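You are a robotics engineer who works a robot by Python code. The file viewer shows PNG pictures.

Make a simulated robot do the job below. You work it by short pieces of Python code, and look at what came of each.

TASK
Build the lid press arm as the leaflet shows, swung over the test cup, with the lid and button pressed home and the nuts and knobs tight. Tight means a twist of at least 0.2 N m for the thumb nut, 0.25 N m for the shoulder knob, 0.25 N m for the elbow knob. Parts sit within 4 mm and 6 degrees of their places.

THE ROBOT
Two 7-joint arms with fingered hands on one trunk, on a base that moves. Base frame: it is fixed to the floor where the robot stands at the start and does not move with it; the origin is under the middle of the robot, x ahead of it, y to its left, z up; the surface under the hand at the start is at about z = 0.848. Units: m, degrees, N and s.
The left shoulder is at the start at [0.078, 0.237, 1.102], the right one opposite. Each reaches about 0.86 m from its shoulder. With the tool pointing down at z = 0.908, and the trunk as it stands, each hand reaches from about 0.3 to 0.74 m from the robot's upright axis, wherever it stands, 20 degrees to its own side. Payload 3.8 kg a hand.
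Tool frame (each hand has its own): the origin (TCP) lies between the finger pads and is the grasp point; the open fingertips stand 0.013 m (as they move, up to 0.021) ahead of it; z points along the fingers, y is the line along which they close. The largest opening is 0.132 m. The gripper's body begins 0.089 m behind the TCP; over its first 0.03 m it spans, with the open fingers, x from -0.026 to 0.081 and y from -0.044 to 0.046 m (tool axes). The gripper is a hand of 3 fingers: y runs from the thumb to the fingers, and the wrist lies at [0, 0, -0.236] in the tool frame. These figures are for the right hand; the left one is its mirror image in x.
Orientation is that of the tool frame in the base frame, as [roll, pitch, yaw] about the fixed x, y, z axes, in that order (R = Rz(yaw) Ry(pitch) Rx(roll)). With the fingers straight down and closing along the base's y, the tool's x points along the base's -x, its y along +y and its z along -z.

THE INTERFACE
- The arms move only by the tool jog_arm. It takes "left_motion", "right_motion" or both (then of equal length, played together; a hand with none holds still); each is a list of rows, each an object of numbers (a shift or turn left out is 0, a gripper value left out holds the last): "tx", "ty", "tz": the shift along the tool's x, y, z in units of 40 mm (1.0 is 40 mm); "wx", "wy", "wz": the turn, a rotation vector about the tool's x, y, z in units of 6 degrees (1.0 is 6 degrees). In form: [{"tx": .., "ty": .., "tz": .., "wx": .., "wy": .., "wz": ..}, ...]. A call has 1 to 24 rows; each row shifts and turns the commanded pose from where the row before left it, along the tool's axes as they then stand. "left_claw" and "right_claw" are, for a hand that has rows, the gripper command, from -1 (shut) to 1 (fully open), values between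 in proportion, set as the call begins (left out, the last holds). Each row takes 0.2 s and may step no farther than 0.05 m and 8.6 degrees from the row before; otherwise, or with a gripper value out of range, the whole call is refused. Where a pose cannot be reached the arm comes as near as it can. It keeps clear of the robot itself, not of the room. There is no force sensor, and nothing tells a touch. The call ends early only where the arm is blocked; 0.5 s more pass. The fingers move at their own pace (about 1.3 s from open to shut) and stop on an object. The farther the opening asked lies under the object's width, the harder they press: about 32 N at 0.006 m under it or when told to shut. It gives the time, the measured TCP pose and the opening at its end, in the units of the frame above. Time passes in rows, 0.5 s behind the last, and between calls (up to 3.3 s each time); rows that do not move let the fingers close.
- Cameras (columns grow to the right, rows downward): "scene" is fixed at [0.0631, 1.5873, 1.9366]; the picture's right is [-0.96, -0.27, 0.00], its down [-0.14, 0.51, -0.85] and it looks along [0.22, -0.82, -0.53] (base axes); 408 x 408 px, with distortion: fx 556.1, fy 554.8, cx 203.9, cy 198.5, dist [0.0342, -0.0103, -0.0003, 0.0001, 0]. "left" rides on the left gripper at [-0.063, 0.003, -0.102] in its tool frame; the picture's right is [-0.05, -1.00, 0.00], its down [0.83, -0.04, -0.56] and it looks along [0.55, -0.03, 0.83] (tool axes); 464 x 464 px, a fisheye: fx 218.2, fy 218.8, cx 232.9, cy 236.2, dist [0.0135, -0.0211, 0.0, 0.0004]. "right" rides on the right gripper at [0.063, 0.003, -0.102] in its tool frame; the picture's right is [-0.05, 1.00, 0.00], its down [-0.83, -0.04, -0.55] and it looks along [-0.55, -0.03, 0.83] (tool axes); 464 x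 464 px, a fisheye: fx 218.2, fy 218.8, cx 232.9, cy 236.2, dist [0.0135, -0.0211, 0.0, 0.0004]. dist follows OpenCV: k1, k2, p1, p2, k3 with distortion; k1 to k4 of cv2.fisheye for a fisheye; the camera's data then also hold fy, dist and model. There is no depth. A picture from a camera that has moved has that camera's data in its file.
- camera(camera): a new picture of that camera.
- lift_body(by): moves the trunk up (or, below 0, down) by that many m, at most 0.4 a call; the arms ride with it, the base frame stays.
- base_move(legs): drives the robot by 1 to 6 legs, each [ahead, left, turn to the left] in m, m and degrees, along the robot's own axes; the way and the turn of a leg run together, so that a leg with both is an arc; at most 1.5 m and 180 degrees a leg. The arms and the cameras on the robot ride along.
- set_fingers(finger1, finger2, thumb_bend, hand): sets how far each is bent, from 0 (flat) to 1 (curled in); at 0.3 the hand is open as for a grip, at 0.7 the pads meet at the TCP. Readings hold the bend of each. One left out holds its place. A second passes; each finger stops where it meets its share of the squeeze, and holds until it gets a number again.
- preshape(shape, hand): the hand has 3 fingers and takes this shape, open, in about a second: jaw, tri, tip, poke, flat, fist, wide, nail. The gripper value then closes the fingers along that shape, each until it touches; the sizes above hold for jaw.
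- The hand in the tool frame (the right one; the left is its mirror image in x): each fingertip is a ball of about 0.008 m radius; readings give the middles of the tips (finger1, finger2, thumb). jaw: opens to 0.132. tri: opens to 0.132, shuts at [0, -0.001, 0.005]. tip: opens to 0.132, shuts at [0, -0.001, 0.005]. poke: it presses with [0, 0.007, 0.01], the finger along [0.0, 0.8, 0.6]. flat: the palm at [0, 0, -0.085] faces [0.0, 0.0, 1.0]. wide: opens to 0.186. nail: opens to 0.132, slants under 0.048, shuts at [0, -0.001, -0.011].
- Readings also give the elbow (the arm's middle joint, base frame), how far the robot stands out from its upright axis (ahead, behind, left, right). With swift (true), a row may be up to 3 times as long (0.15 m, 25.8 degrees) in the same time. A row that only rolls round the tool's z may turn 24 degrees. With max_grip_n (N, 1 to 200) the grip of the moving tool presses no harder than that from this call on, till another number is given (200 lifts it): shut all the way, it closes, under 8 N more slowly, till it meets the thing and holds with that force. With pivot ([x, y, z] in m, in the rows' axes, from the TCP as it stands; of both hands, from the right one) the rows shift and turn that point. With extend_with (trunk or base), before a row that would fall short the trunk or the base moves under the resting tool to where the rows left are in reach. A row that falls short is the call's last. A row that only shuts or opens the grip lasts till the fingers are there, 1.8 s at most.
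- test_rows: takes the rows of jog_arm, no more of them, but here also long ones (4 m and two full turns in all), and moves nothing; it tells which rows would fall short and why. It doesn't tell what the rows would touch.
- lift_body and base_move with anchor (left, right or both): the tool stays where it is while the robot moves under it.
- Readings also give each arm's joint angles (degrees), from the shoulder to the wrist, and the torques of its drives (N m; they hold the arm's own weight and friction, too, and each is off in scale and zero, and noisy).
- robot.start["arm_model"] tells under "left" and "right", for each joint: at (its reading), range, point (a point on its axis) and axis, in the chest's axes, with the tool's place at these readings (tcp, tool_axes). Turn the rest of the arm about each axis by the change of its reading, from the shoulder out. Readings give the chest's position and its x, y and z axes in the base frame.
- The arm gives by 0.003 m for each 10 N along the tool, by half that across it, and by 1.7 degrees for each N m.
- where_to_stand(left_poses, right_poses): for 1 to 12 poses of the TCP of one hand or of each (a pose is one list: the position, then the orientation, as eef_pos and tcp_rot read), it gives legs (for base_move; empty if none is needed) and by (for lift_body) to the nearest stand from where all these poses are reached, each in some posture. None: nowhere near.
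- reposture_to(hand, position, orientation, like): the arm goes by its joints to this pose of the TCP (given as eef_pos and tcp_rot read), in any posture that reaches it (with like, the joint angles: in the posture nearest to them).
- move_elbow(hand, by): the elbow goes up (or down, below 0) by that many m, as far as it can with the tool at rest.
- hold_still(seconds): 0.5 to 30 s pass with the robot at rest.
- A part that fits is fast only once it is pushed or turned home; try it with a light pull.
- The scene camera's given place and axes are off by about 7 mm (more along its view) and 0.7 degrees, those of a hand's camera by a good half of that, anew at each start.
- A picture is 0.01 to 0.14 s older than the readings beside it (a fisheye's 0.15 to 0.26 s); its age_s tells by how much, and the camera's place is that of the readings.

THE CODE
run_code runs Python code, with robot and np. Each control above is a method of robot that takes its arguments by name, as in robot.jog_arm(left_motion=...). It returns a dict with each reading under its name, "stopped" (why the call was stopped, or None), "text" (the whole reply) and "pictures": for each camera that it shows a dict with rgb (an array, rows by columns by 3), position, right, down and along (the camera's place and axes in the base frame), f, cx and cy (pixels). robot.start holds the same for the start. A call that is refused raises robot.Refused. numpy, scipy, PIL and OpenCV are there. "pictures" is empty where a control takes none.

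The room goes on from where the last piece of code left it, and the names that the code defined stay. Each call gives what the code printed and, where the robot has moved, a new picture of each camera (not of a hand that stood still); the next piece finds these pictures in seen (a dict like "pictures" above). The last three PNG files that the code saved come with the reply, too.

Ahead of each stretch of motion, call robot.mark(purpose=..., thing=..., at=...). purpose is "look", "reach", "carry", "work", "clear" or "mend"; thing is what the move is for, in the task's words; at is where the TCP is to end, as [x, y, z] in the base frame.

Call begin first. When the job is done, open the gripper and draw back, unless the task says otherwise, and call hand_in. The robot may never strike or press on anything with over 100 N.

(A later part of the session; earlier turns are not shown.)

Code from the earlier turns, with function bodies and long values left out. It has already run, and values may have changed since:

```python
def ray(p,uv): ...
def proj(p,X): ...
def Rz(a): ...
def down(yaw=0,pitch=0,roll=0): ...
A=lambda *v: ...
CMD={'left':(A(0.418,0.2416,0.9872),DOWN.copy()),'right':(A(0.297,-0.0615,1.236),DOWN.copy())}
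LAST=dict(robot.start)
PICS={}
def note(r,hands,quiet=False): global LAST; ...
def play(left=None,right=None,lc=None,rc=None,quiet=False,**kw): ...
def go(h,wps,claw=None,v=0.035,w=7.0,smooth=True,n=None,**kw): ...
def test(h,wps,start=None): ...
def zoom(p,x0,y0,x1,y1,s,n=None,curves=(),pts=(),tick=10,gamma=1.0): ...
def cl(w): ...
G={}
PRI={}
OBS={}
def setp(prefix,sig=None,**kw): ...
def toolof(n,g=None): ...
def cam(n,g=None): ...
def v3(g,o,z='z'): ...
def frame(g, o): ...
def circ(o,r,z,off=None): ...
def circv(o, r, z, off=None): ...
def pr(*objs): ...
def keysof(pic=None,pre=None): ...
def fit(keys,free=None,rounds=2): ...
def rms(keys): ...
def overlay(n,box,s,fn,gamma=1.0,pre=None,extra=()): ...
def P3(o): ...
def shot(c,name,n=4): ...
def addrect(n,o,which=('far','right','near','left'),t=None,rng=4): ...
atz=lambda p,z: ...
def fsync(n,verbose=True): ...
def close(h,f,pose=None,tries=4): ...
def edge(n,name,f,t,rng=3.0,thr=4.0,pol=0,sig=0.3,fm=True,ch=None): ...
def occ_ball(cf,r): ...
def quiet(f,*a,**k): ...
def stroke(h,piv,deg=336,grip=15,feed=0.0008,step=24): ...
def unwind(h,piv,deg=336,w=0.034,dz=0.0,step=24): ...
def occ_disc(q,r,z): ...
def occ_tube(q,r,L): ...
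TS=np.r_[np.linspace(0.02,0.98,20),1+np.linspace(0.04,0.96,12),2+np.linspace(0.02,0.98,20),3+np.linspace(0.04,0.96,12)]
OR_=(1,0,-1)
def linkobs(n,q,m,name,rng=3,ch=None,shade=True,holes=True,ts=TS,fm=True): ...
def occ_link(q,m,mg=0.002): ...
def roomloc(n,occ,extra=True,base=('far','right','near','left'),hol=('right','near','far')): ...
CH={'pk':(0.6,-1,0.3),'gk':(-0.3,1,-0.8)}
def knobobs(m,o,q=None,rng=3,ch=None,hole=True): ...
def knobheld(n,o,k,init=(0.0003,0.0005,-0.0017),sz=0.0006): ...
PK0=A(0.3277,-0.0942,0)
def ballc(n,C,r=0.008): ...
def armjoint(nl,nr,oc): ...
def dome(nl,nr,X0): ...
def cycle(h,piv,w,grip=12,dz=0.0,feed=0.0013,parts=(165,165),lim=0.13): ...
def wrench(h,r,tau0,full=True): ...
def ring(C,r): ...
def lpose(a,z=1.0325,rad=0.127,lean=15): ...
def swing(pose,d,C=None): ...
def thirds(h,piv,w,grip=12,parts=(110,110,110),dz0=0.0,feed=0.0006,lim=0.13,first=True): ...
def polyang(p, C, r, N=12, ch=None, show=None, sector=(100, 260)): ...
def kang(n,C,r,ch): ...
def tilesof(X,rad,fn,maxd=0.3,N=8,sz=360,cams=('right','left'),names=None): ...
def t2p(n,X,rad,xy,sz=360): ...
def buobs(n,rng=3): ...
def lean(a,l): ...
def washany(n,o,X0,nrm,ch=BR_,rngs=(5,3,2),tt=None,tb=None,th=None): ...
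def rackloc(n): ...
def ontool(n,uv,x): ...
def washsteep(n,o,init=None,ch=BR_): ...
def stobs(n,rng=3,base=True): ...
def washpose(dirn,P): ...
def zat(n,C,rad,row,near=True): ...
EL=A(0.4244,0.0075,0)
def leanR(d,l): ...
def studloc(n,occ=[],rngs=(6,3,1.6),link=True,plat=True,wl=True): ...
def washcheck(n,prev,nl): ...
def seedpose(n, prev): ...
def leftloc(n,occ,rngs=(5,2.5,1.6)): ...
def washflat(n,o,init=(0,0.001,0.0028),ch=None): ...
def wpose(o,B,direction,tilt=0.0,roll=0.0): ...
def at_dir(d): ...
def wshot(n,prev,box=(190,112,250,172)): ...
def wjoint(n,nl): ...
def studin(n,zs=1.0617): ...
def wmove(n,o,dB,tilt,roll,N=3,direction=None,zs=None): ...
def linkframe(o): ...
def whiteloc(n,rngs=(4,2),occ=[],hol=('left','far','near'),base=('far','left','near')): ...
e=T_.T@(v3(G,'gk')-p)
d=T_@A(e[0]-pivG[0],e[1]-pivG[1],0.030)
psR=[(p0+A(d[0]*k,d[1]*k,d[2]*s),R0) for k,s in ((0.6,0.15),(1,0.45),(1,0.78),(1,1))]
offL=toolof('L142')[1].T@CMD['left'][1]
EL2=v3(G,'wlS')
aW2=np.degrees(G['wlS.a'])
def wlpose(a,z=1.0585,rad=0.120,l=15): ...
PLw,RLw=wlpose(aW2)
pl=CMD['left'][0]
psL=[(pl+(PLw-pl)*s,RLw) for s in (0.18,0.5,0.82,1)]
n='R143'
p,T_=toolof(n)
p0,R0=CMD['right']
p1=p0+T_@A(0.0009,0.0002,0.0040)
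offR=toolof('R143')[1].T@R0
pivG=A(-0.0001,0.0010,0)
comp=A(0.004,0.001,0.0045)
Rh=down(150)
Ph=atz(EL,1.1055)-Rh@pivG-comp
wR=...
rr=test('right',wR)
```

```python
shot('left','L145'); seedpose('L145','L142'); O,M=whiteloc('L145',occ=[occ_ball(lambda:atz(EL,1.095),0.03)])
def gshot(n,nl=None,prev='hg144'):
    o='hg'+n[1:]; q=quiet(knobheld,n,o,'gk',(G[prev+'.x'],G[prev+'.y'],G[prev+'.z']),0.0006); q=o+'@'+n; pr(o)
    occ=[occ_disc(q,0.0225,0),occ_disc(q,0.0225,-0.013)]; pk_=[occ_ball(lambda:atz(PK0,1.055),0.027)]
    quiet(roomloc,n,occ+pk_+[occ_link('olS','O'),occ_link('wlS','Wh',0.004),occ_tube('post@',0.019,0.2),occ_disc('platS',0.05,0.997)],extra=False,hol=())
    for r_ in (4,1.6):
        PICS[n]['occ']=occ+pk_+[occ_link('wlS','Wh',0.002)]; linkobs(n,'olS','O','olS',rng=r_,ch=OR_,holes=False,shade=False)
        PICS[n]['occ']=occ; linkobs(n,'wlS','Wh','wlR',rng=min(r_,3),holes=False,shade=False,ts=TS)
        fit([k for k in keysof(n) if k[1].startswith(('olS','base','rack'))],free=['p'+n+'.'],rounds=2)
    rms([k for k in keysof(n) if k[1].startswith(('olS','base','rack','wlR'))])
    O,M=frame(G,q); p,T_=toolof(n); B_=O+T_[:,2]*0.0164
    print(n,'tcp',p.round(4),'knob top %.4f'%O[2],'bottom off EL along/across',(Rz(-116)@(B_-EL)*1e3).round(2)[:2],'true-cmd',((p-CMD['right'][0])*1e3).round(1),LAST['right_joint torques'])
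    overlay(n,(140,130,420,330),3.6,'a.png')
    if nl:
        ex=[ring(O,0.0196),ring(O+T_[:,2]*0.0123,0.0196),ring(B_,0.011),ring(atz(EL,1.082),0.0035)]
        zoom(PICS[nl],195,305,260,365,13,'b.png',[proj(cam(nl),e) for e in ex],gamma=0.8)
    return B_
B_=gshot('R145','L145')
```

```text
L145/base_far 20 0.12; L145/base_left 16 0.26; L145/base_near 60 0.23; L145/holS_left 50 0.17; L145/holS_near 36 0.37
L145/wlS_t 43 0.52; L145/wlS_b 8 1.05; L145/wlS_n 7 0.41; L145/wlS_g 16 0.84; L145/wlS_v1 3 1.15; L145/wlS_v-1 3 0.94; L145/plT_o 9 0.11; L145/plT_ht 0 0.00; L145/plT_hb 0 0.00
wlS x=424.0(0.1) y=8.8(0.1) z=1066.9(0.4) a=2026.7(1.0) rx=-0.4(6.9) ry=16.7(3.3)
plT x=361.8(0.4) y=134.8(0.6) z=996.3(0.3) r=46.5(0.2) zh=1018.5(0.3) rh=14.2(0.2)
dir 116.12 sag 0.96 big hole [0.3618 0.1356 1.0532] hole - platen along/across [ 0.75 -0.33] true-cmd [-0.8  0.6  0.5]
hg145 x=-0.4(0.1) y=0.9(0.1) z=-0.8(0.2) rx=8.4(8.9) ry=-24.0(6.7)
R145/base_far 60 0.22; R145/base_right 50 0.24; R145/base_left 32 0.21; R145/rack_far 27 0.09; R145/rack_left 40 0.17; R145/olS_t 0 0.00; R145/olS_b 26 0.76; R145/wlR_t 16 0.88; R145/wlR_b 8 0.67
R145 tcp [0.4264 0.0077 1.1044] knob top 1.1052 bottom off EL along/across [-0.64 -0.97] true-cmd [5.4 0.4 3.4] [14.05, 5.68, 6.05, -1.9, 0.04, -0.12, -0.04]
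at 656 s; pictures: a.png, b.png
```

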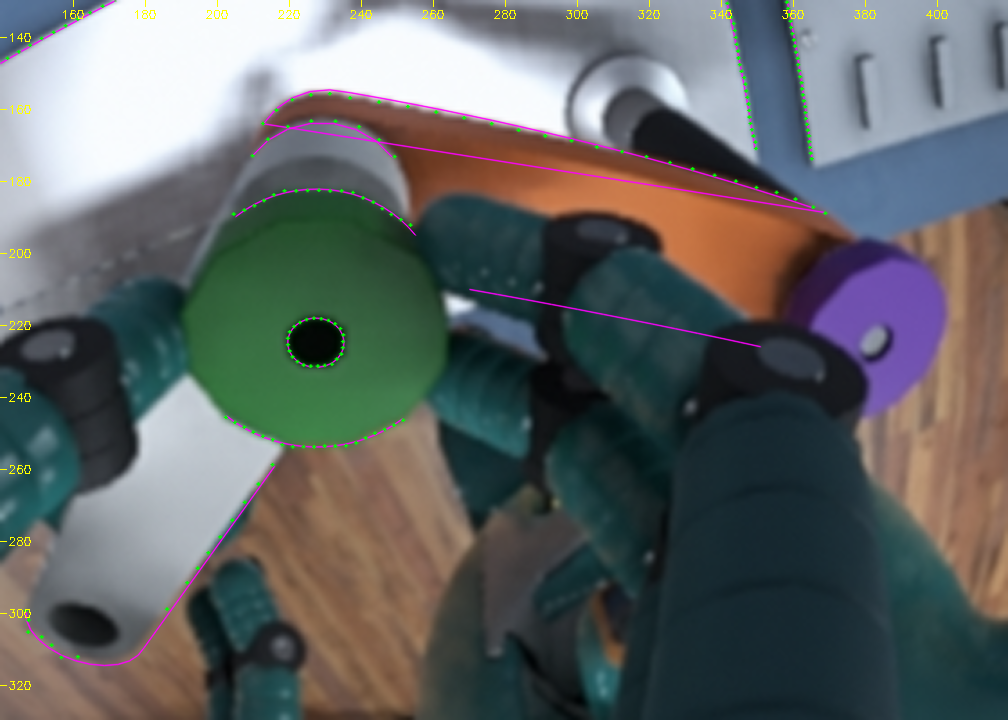

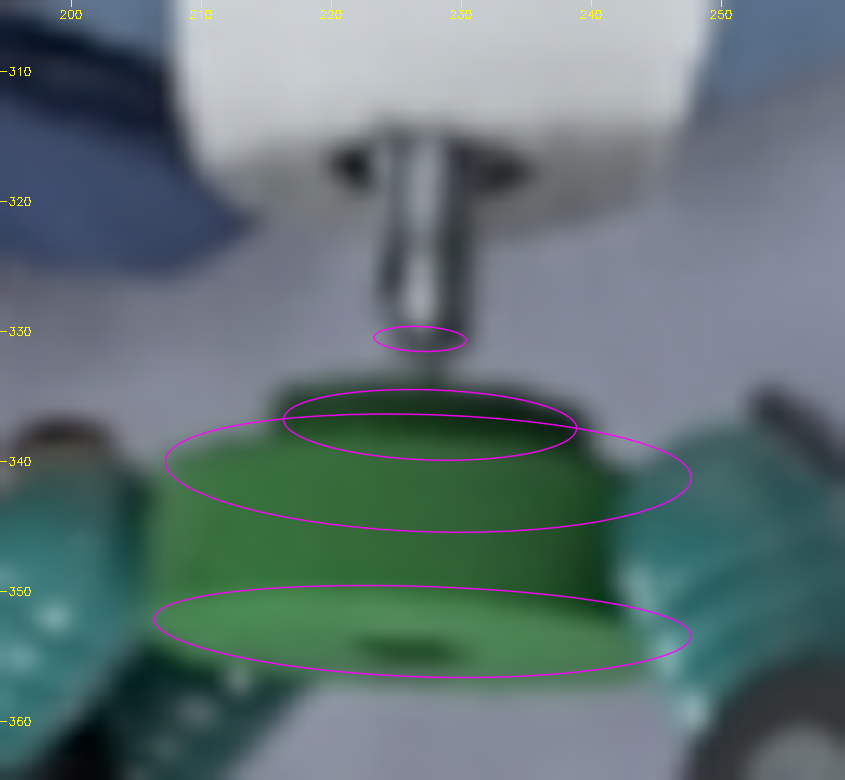

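```python
fsync('R145'); tau0=np.array(LAST['right_joint torques']); p0,R0=CMD['right']; d=Rz(116)@A(0.0012,0.0008,0)
r=play(right=[(p0+d+A(0,0,-z),R0) for z in (0.0015,0.0045,0.007,0.009)])
shot('right','R146'); shot('left','L146'); seedpose('R146','R145'); seedpose('L146','L145'); PICS['L146']['R']=PICS['L145']['R']
x,res=wrench('right',LAST,tau0,False); print('force',x.round(1)); B_=gshot('R146','L146','hg145')
```

```text
sync R145 true-cmd [5.43 0.43 3.44] [ 0.63  0.58 -0.53]
right t=656.8 pos [0.4238 0.0096 1.095 ] err mm [-1.4  1.1 -0.4] rot err [ 0.3  0.2 -0.4] w 0.0331 q [134.7, 37.0, -68.0, 86.2, 112.9, -103.0, -161.2] tau [13.96, 5.75, 6.14, -1.76, 0.02, -0.04, -0.01]
force [-0.  -0.2 -0.5]
hg146 x=-0.4(0.1) y=0.9(0.1) z=-0.9(0.2) rx=2.5(8.8) ry=-18.6(6.6)
R146/base_far 60 0.25; R146/base_right 51 0.26; R146/base_left 33 0.23; R146/rack_far 25 0.08; R146/rack_left 40 0.23; R146/olS_t 0 0.00; R146/olS_b 26 0.71; R146/wlR_t 16 1.10; R146/wlR_b 6 0.76
R146 tcp [0.4248 0.0082 1.0955] knob top 1.0964 bottom off EL along/across [0.48 0.25] true-cmd [-0.4 -0.2  0.1] [14.48, 5.37, 6.16, -1.9, 0.02, -0.11, -0.04]
at 657 s; pictures: scene, right, a.png, b.png
```

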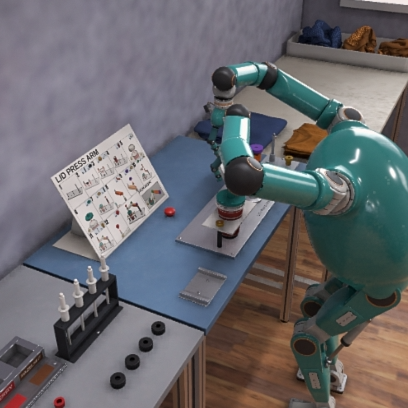

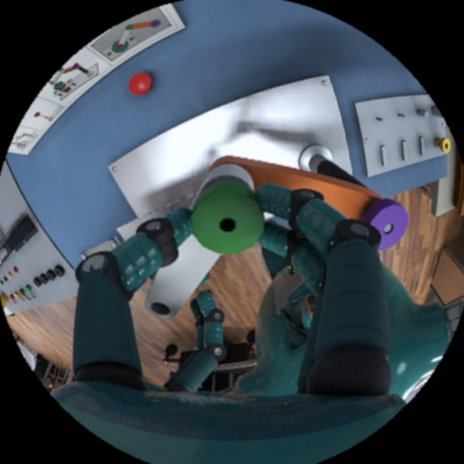

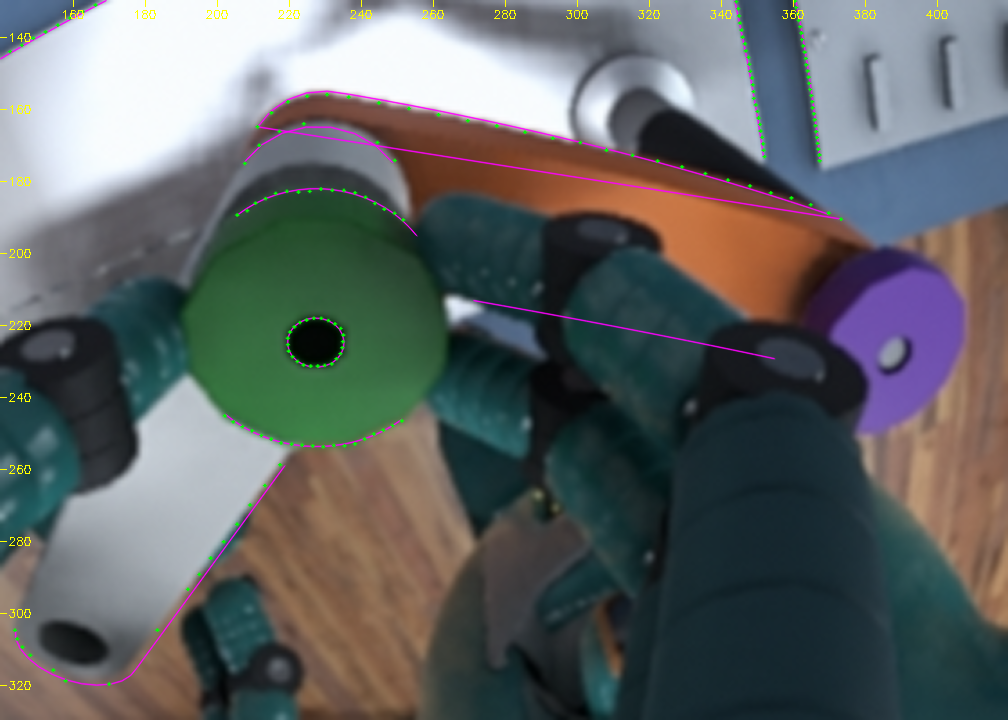

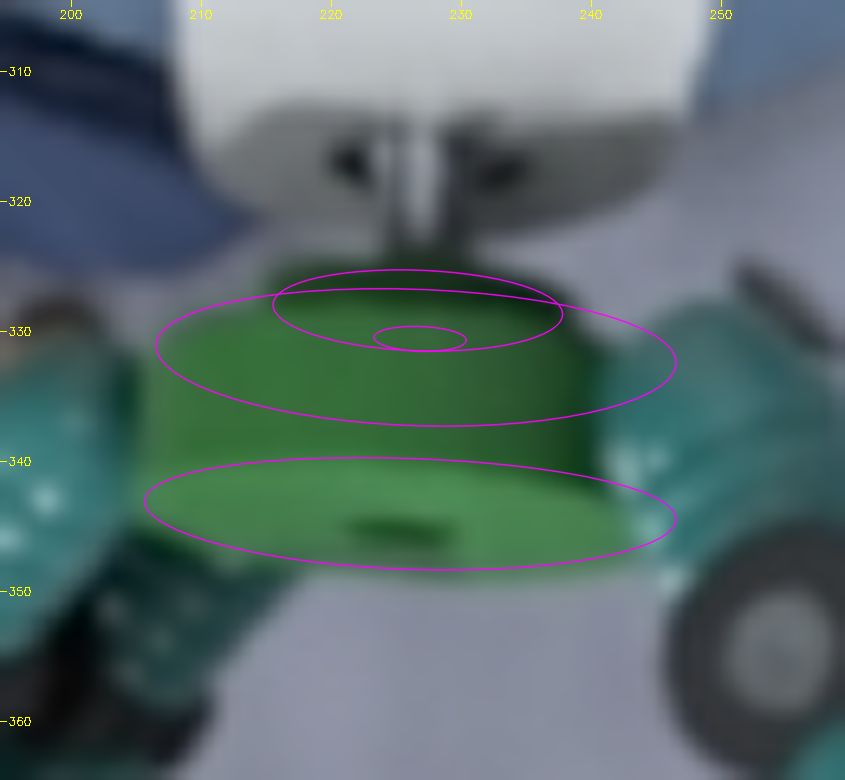

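```python
for i in range(4):
    p0,R0=CMD['right']; r=play(right=[(p0-A(0,0,0.0025),R0)],quiet=True); x,res=wrench('right',r,tau0,False); print('z cmd %.4f'%CMD['right'][0][2],'read',r['right_eef_pos'],'force',x.round(1),r['right_fingertips'])
    if x[2]>2.2: break
shot('right','R147'); shot('left','L147'); seedpose('R147','R146'); seedpose('L147','L145'); PICS['L147']['R']=PICS['L145']['R']
x,res=wrench('right',LAST,tau0,False); print('force',x.round(1)); B_=gshot('R147','L147','hg146')
```

```text
z cmd 1.0929 read [0.4232, 0.0098, 1.0918] force [-0.4 -0.4  0.7] [[0.0117, 0.0235, 0.005], [-0.013, 0.0241, 0.0046], [-0.0002, -0.0241, 0.0043]]
z cmd 1.0904 read [0.4227, 0.0093, 1.091] force [ 0.4 -0.4 -0.2] [[0.0117, 0.0235, 0.005], [-0.013, 0.0241, 0.0046], [-0.0006, -0.0252, 0.004]]
z cmd 1.0879 read [0.4234, 0.0085, 1.0888] force [ 0.3 -1.   2. ] [[0.0113, 0.0232, 0.0036], [-0.013, 0.0241, 0.0046], [-0.0006, -0.0252, 0.004]]
z cmd 1.0854 read [0.4232, 0.0095, 1.0877] force [ 1.2 -2.2  5.3] [[0.0113, 0.0232, 0.0036], [-0.013, 0.0241, 0.0046], [-0.0005, -0.0237, 0.0042]]
force [ 1.3 -2.1  5.3]
hg147 x=0.6(0.1) y=0.6(0.1) z=-2.6(0.2) rx=-4.9(8.7) ry=-28.9(6.6)
R147/base_far 60 0.23; R147/base_right 51 0.25; R147/base_left 33 0.21; R147/rack_far 24 0.08; R147/rack_left 40 0.21; R147/olS_t 1 0.24; R147/olS_b 24 0.80; R147/wlR_t 7 0.90; R147/wlR_b 8 0.65
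R147 tcp [0.4252 0.0087 1.0881] knob top 1.0907 bottom off EL along/across [ 0.09 -1.19] true-cmd [0.  0.3 2.7] [12.64, 3.09, 4.91, -1.08, 0.39, 0.24, -0.03]
at 660 s; pictures: scene, right, a.png, b.png
```

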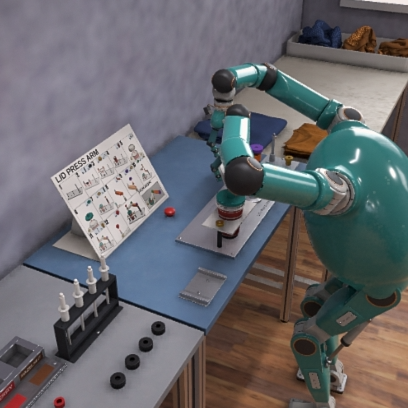

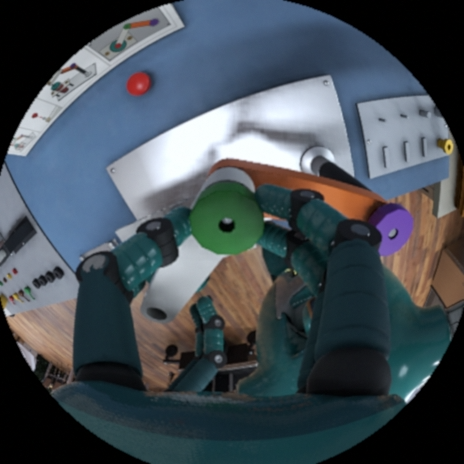

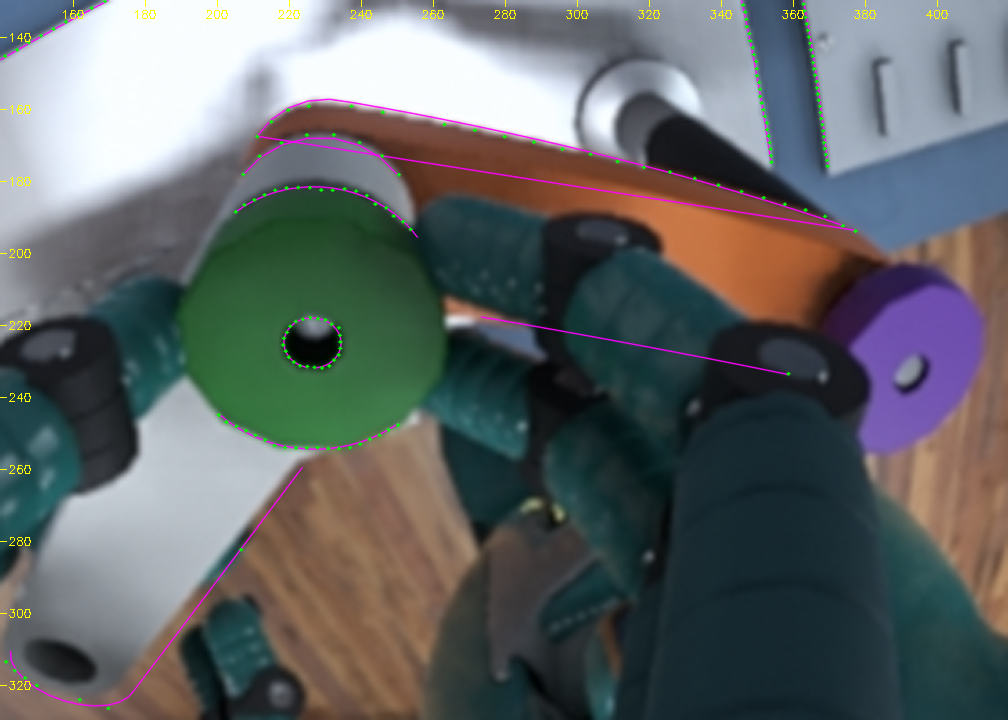

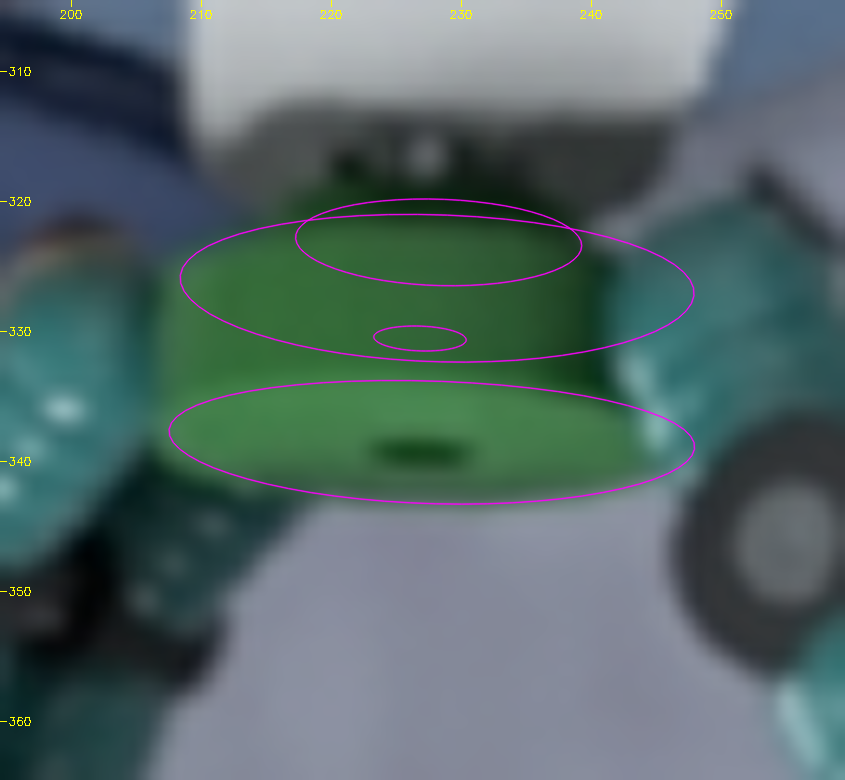

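```python
pivG=A(0.0,0.0009,0)
t1=robot.test_rows(right_motion=[dict(wz=324/14/6)]*14)['text']; print(t1)
def gz(n,prev,nl=None):
    shot('right',n); o='kz'+n[1:]; z0=G[prev+'.z']-0.001; setp(o,x=(EL[0],0.001),y=(EL[1]+0.0005,0.001),z=(z0,0.003)); k='gk'
    oc=[occ_disc(o,0.0225,z0),occ_disc(o,0.0225,z0-0.013)]; pk_=[occ_ball(lambda:atz(PK0,1.055),0.027)]
    quiet(roomloc,n,oc+pk_+[occ_link('olS','O'),occ_link('wlS','Wh',0.004),occ_tube('post@',0.019,0.2),occ_disc('platS',0.05,0.997)],extra=False,hol=()); PICS[n]['occ']=[]
    for r_ in (5,2):
        edge(n,o+'_t',circv(o,k+'.r',lambda g:g[o+'.z']-0.0008),np.arange(135,226,5.),rng=r_,ch=CH[k],fm=False)
        edge(n,o+'_b',circv(o,k+'.r',lambda g:g[o+'.z']+G[k+'.zb']-G[k+'.z']),np.arange(-45,40,5.),rng=r_,ch=CH[k],fm=False)
        edge(n,o+'_h',circ(o,k+'.ri',o+'.z'),np.arange(0,360,15.),rng=min(r_,3),fm=False,sig=0.5)
        fit(keysof(n,o+'_'),free=[o+'.'],rounds=2)
    p,T_=toolof(n); print(n,'tcp',p.round(4),'true-cmd',((p-CMD['right'][0])*1e3).round(1),'knob',v3(G,o).round(4),'in tool',(T_.T@(v3(G,o)-p)*1e3).round(1),LAST['right_joint torques'])
    overlay(n,(150,140,310,290),5,'a.png',pre=o)
    if nl: shot('left',nl); zoom(PICS[nl],185,295,275,365,10,'b.png',gamma=0.8)
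setp('kz147',z=1.0905)
if 'every row is in reach' in t1:
    robot.mark(purpose='work',thing='green elbow knob (screw it down)',at=[float(v) for v in CMD['right'][0]])
    r=stroke('right',pivG,324,grip=12,feed=0.0)
    gz('R148','kz147','L148')
```

```text
every row is in reach
right fingertips at the last pose, as now bent (base frame): [[0.438, -0.012, 1.081], [0.414, -0.015, 1.08], [0.421, 0.034, 1.081]]
stroke t=663.6 tau [0.11, 0.07, 0.06] w 0.0327 err [-1.9  2.   1.7] rot [ 0.2  0.2 -0.3] q7 151.7 cmd z 1.0854
R148 tcp [0.4231 0.0093 1.0873] true-cmd [-1.5  0.7  1.8] knob [0.424  0.0089 1.0915] in tool [ 0.9  0.4 -4.3] [11.32, 3.92, 4.2, -3.06, 0.09, 0.1, -0.01]
at 664 s; pictures: scene, right, a.png, b.png
```

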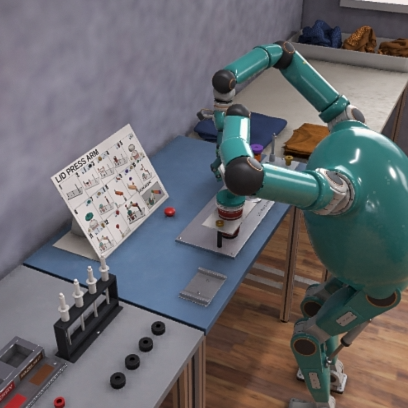

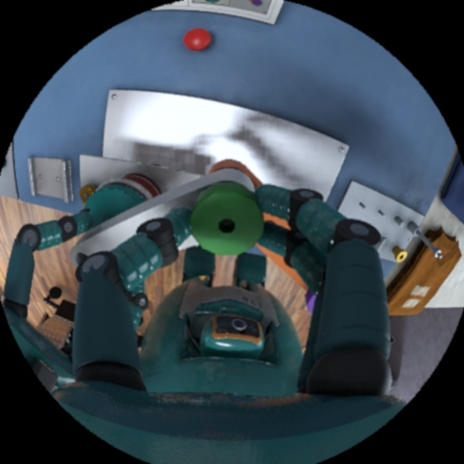

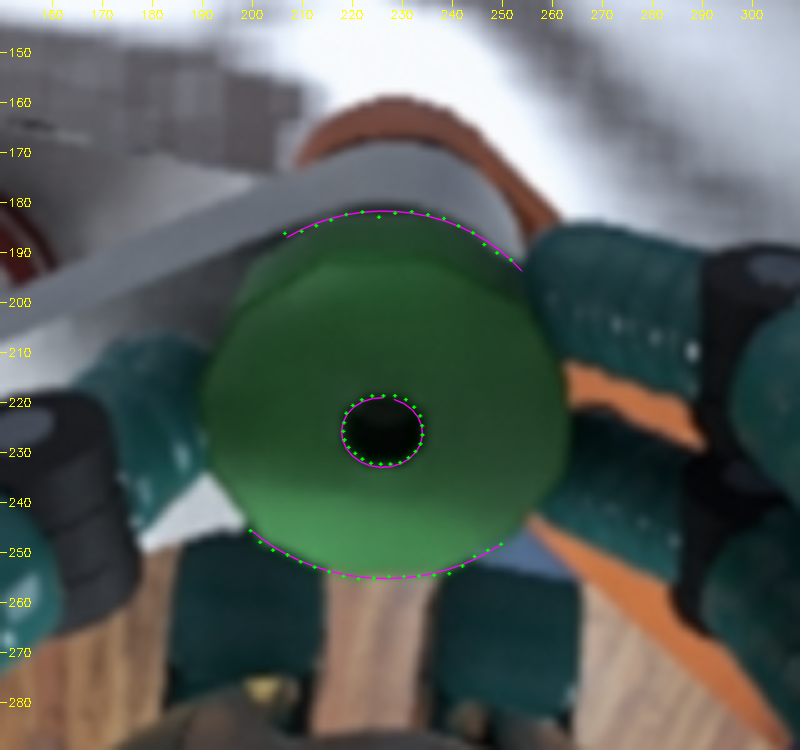

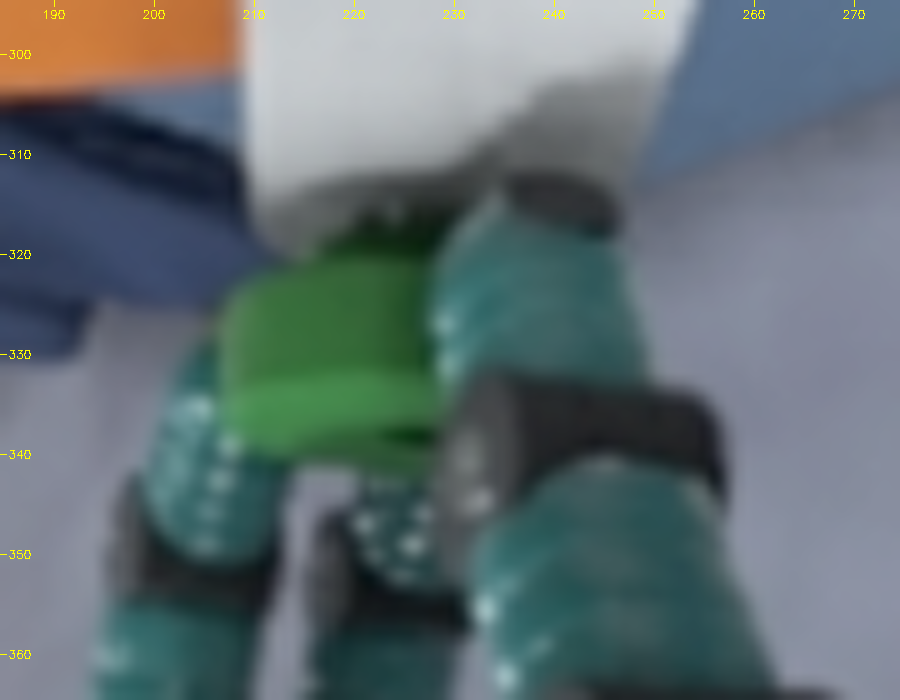

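```python
seedpose('L148','L145'); O,M=whiteloc('L148',occ=[occ_ball(lambda:atz(EL,1.085),0.045)])
p,T_=toolof('R148'); th=p+T_@A(*LAST['right_fingertips'][2]); print('thumb tip',th.round(4))
c=cam('L148')
for rad in (0.000,0.003,0.006):
    Xn=th-T_[:,1]*rad; d=ray(c,(240.5,312.3))[0]; s=np.linalg.norm((Xn-c['position'])[:2])/np.linalg.norm(d[:2]); print(rad,(c['position']+s*d).round(4))
print('link top there',(O+M[:,0]*0.027).round(4))
def ktopL(n,row): return zat(n,v3(G,'wlS'),0.0192,row)
print('knob top from left',ktopL('L148',332.0))
```

```text
L148/base_far 20 0.17; L148/base_left 16 0.30; L148/base_near 60 0.26; L148/holS_left 50 0.15; L148/holS_far 8 0.77; L148/holS_near 39 0.37
L148/wlS_t 37 0.44; L148/wlS_b 7 1.03; L148/wlS_n 7 0.20; L148/wlS_g 17 0.92; L148/wlS_v1 3 0.88; L148/wlS_v-1 5 0.93; L148/plT_o 8 0.11; L148/plT_ht 1 0.13; L148/plT_hb 1 0.40
wlS x=424.5(0.1) y=9.0(0.1) z=1066.6(0.5) a=2006.1(1.1) rx=-10.2(6.4) ry=13.6(3.7)
plT x=362.2(0.2) y=134.4(0.3) z=996.4(0.3) r=46.6(0.1) zh=1018.2(0.3) rh=14.2(0.2)
dir 114.94 sag 0.78 big hole [0.365  0.1371 1.0533] hole - platen along/across [ 1.33 -3.73] true-cmd [-0.7  0.5  1.1]
thumb tip [0.4201 0.0328 1.0832]
0.0 [0.4238 0.035  1.0718]
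0.003 [0.4224 0.0373 1.0728]
0.006 [0.421  0.0397 1.0739]
link top there [0.4131 0.0334 1.0662]
knob top from left 1.0896999999999923
at 664 s; pictures: none, as the robot has not moved
```

```python
for i in range(3):
    r=unwind('right',pivG,324,w=0.047,dz=-0.0007)
    if r['stopped']: break
    r=stroke('right',pivG,324,grip=12,feed=0.001)
    if r['stopped'] or abs(r['right_joint torques'][6])>0.13 or r['right_width']<0.031 or max(abs(v) for v in r['right_joint torques'][4:6])>0.8: break
gz('R149','kz148','L149')
```

```text
stroke t=673.4 tau [-0.01, 0.1, -0.02] w 0.0321 err [-2.1  1.9 -0.5] rot [ 0.3  0.  -0.4] q7 151.3 cmd z 1.0851
stroke t=682.4 tau [-0.17, 0.14, -0.04] w 0.033 err [-2.   1.1  0.1] rot [ 0.4  0.5 -0.3] q7 151.6 cmd z 1.0848
stroke t=691.3 tau [-0.13, 0.67, 0.0] w 0.0324 err [-2.7  1.  -1.7] rot [ 0.2  0.6 -0.5] q7 150.4 cmd z 1.0845
R149 tcp [0.4228 0.0097 1.0848] true-cmd [-1.8  1.1  0.3] knob [0.4231 0.0095 1.0871] in tool [ 0.2  0.2 -2.3] [12.81, 5.59, 5.37, -4.51, -0.28, 0.44, -0.05]
at 692 s; pictures: scene, a.png, b.png
```

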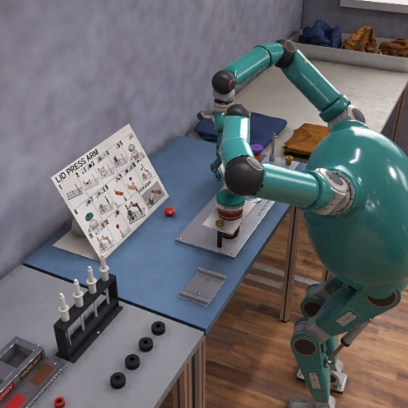

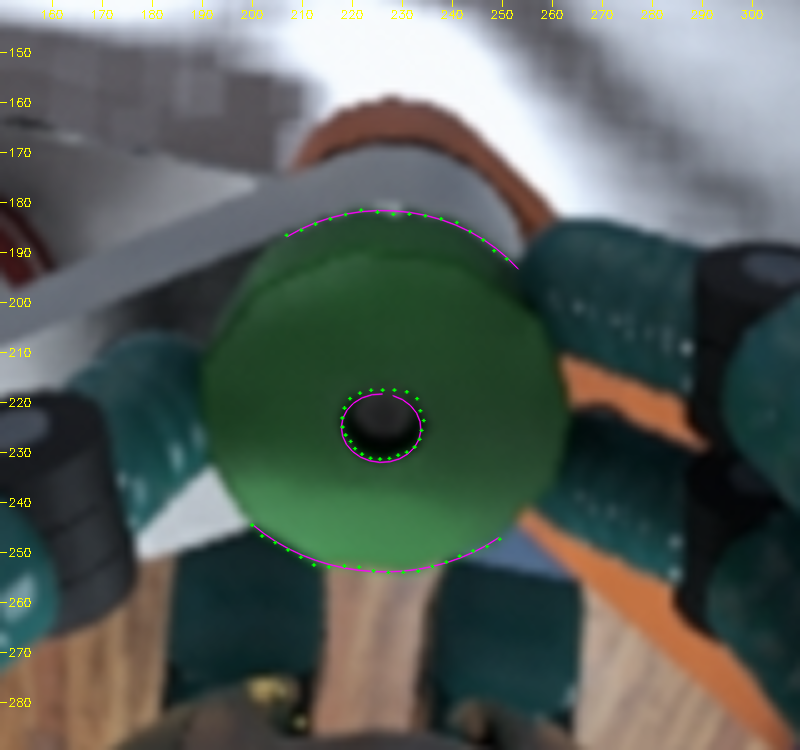

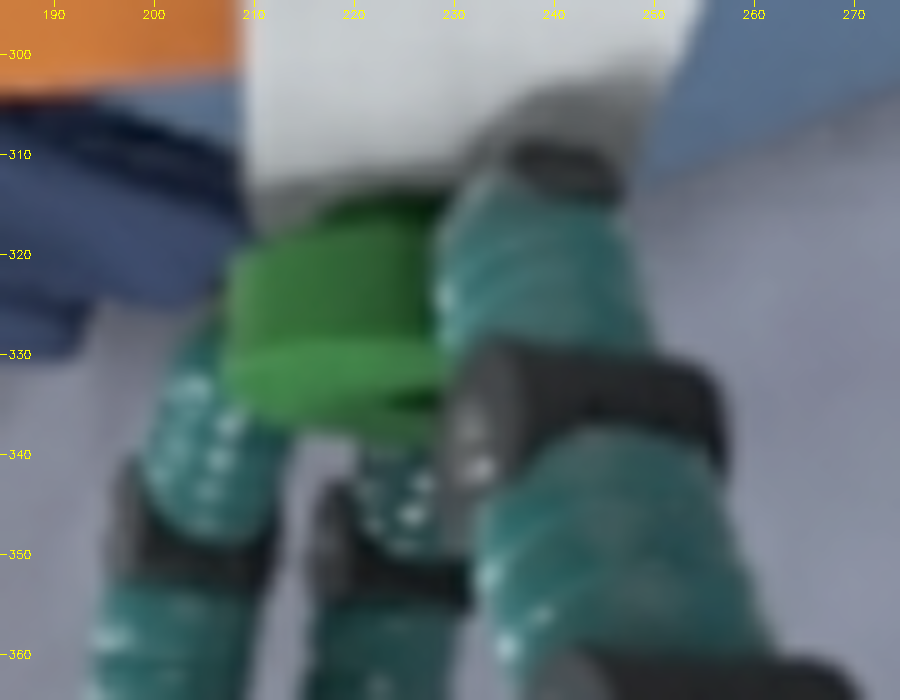

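```python
seedpose('L149','L148'); O,M=whiteloc('L149',occ=[occ_ball(lambda:atz(EL,1.085),0.045)])
Cc=A(0.4243,0.0085,0)
print('L145 top',zat('L145',Cc,0.0192,349.9),'hub bottom',zat('L145',Cc,0.0117,333.4),'link top',zat('L145',Cc,0.0083,314.4))
print('L149 top',zat('L149',Cc,0.0192,328.5),'hub bottom',zat('L149',Cc,0.0117,314.0))
overlay('L149',(170,70,310,345),3.8,'b.png')
p,T_=toolof('L149'); print('tips in link frame',[ (M.T@(p+T_@A(*t)-O)*1e3).round(1) for t in LAST['left_fingertips']])
```

```text
L149/base_far 22 0.12; L149/base_left 16 0.18; L149/base_near 60 0.25; L149/holS_left 50 0.21; L149/holS_far 7 0.83; L149/holS_near 38 0.49
L149/wlS_t 36 0.30; L149/wlS_b 7 1.34; L149/wlS_n 6 0.20; L149/wlS_g 17 0.98; L149/wlS_v1 3 1.26; L149/wlS_v-1 5 0.94; L149/plT_o 8 0.16; L149/plT_ht 2 0.68; L149/plT_hb 1 0.56
wlS x=423.3(0.1) y=8.3(0.1) z=1065.4(0.5) a=1993.0(1.1) rx=-3.4(6.4) ry=9.1(3.7)
plT x=361.3(0.2) y=135.2(0.3) z=996.2(0.3) r=46.2(0.1) zh=1018.2(0.3) rh=14.3(0.2)
dir 114.19 sag 0.52 big hole [0.3654 0.1372 1.0528] hole - platen along/across [ 0.2  -4.53] true-cmd [-1.5  0.3 -0.5]
L145 top 1.0999999999999912 hub bottom 1.0883999999999925 link top 1.0678999999999947
L149 top 1.084599999999993 hub bottom 1.0675999999999948
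tips in link frame [array([130.5,  39. , -15.1]), array([107.4,  38. ,  -7.9]), array([120.9, -29.4, -11.2])]
at 692 s; pictures: b.png
```

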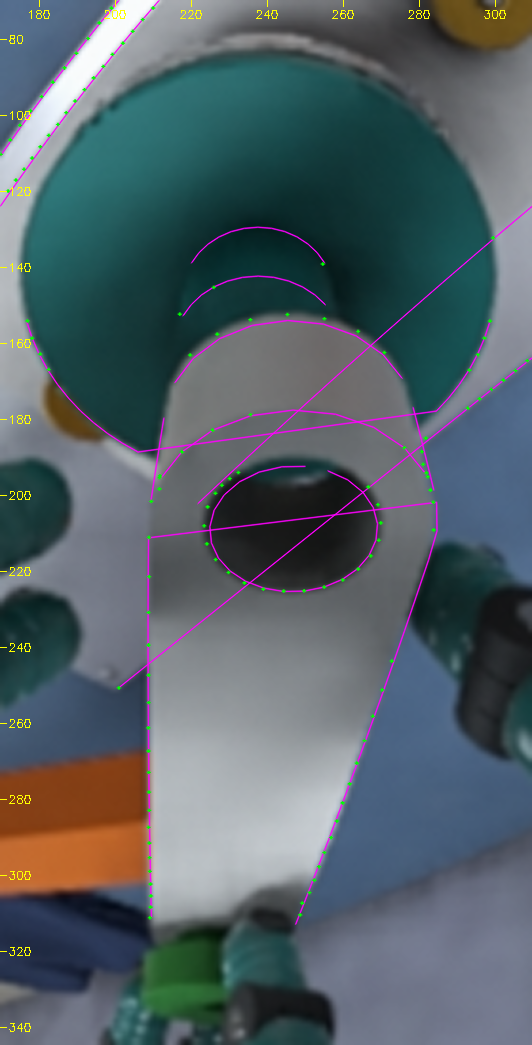

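```python
robot.mark(purpose='work',thing='white link (hold it over the cup) and green elbow knob',at=[float(v) for v in CMD['left'][0]])
rowsR=[dict(tz=0.0)]*2+[dict(wz=-324/14/6)]*14+[dict(tz=-0.0005/0.04)]
r=robot.jog_arm(left_motion=[dict(tz=0.0)]*len(rowsR),right_motion=rowsR,left_claw=float(cl(0.038)),right_claw=float(cl(0.047)),pivot=[float(pivG[0]),float(pivG[1]),0.0])
p,R=CMD['right']; c_=p+R@pivG+R@A(0,0,-0.0005); R=R@Rz(-324); CMD['right']=(c_-R@pivG,R); note(r,['left','right']); print(r['stopped'])
shot('left','L150'); seedpose('L150','L149'); G['wlS.a']=np.radians(116); PRI['wlS.a']=(np.radians(116),0.03); setp('Wh',r1=(0.0111,0.0001))
O,M=whiteloc('L150',occ=[occ_ball(lambda:atz(EL,1.085),0.045)]); overlay('L150',(170,70,310,345),3.8,'b.png')
p,T_=toolof('L150'); print('tips in link frame',[ (M.T@(p+T_@A(*t)-O)*1e3).round(1) for t in LAST['left_fingertips']])
gz('R150','kz149'); zoom(PICS['L150'],185,295,275,365,10,'c.png',gamma=0.8)
```

```text
left t=696.4 pos [0.3703 0.115  1.0584] err mm [-0.1 -1.1 -0.1] rot err [-0.1 -0.1 -0.2] w 0.0385 q [143.9, 85.3, -86.5, 130.5, -59.4, 76.4, 106.2] tau [8.58, -1.08, 4.25, -2.75, -0.1, -0.46, 0.01]
right t=696.4 pos [0.4227 0.0098 1.0846] err mm [-2.5  1.3 -0.4] rot err [ 0.6  0.5 -0.2] w 0.0467 q [132.3, 36.5, -65.5, 87.0, 110.9, -104.1, -160.5] tau [13.83, 4.91, 5.79, -1.42, -0.03, 0.0, 0.01]
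None
L150/base_far 20 0.14; L150/base_left 16 0.26; L150/base_near 60 0.24; L150/holS_left 50 0.16; L150/holS_near 36 0.37
L150/wlS_t 33 0.37; L150/wlS_b 8 0.55; L150/wlS_n 5 0.59; L150/wlS_g 19 0.42; L150/wlS_v1 0 0.00; L150/wlS_v-1 3 0.40; L150/plT_o 9 0.26; L150/plT_ht 2 0.16; L150/plT_hb 0 0.00
wlS x=424.0(0.1) y=9.2(0.2) z=1066.4(0.4) a=2028.1(1.1) rx=6.5(6.8) ry=5.1(3.6)
plT x=361.1(0.2) y=135.9(0.4) z=996.5(0.3) r=46.7(0.2) zh=1018.2(0.3) rh=14.5(0.2)
dir 116.20 sag 0.29 big hole [0.3615 0.136  1.0544] hole - platen along/across [-0.08 -0.41] true-cmd [-0.7  0.6  0.6]
tips in link frame [array([131.4,  29.1, -15. ]), array([107.5,  28.1,  -8.8]), array([119.9, -26.5, -11.1])]
R150 tcp [0.4236 0.0104 1.0857] true-cmd [-1.6  1.9  0.7] knob [0.423  0.0101 1.0862] in tool [-0.3  0.5 -0.5] [14.24, 5.13, 6.12, -1.69, 0.01, -0.09, 0.0]
at 697 s; pictures: scene, right, left, b.png, a.png, c.png
```

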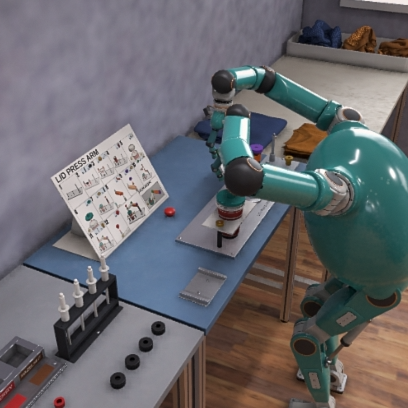

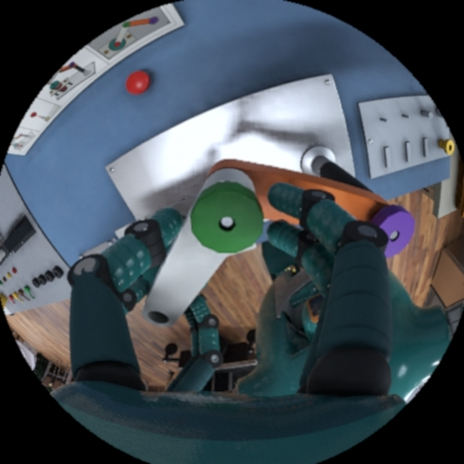

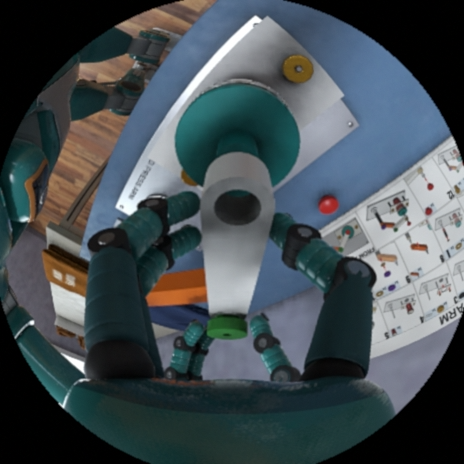

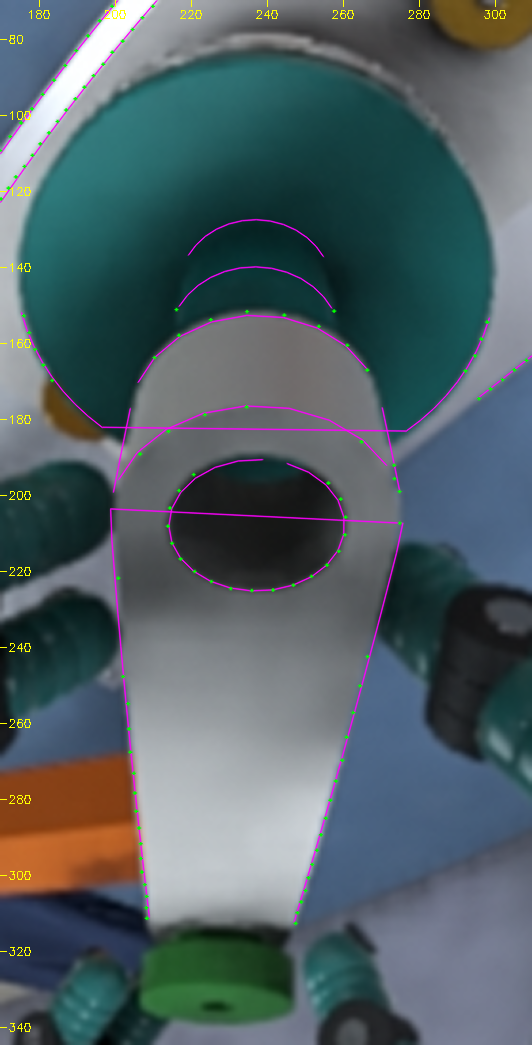

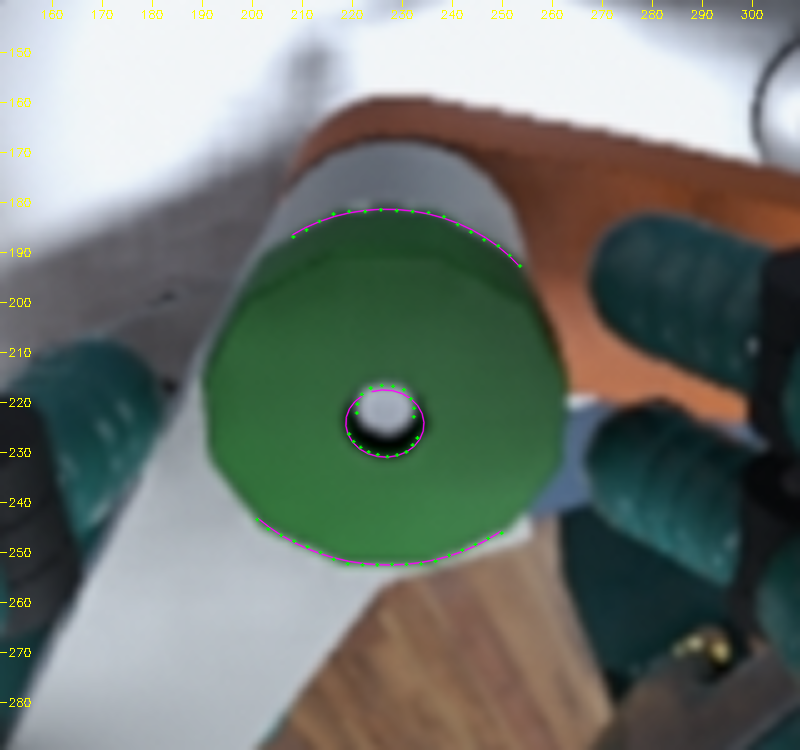

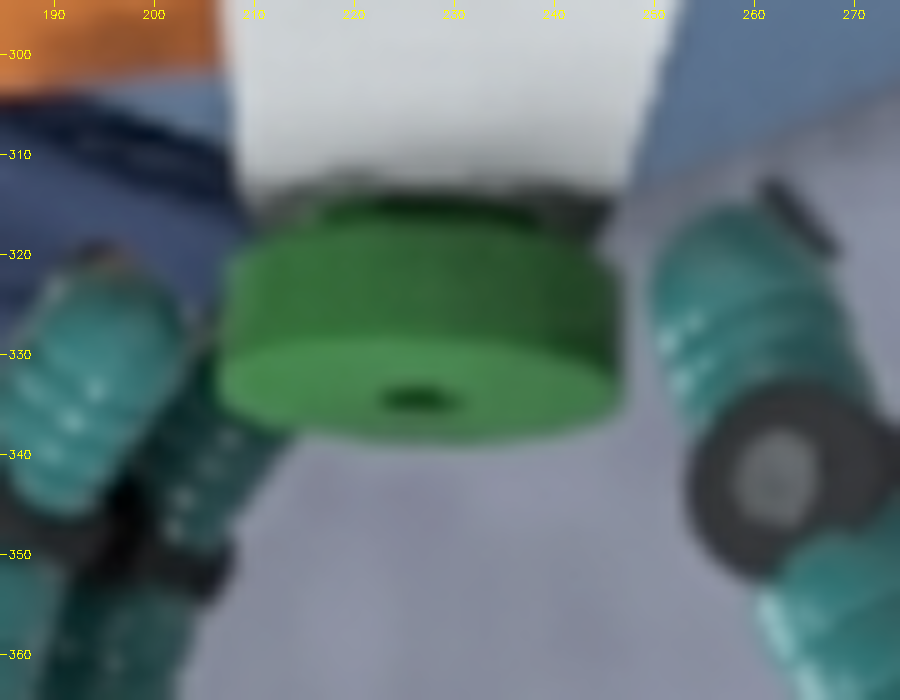

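```python
robot.mark(purpose='work',thing='green elbow knob (screw it down)',at=[float(v) for v in CMD['right'][0]])
hit=thirds('right',pivG,0.0300,parts=(108,108,108),dz0=0.0005,feed=0.0004)
print(hit); gz('R151','kz150','L151')
```

```text
chunk 108 t=699.4 tau [0.35, 0.55, 0.04] w 0.0329 err [-1.2  2.1 -0.2] rot [ 0.3  0.1 -0.7] q7 -56.2
    tips [[0.0118, 0.0239, 0.0045], [-0.012, 0.0233, 0.0055], [-0.0001, -0.0241, 0.0045]] other 0.0385 [8.82, -1.28, 3.81, -3.29, -0.21, -0.4, -0.08]
chunk 108 t=701.0 tau [-0.04, 0.36, 0.12] w 0.0295 err [-3.1  1.7 -0.7] rot [ 0.3  0.7 -0.4] q7 45.0
    tips [[0.0119, 0.0212, 0.0053], [-0.012, 0.0233, 0.0055], [-0.0001, -0.0241, 0.0045]] other 0.0395 [10.36, -1.34, 4.56, -2.82, 0.18, -0.58, 0.01]
chunk 108 t=703.0 tau [-0.5, 0.36, 0.12] w 0.0283 err [-2.5  1.7 -0.1] rot [ 0.5  0.6 -0. ] q7 149.9
    tips [[0.0123, 0.0228, 0.0062], [-0.012, 0.0247, 0.0062], [0.0004, -0.0237, 0.0052]] other 0.0395 [9.81, -1.64, 4.45, -2.71, 0.29, -0.23, 0.02]
False
R151 tcp [0.423  0.0114 1.0852] true-cmd [-1.6  2.8  1.4] knob [0.4227 0.01   1.0862] in tool [-0.5  1.4 -1.1] [12.08, 4.59, 3.92, -4.12, -0.28, 0.12, 0.2]
at 708 s; pictures: scene, right, a.png, b.png
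```

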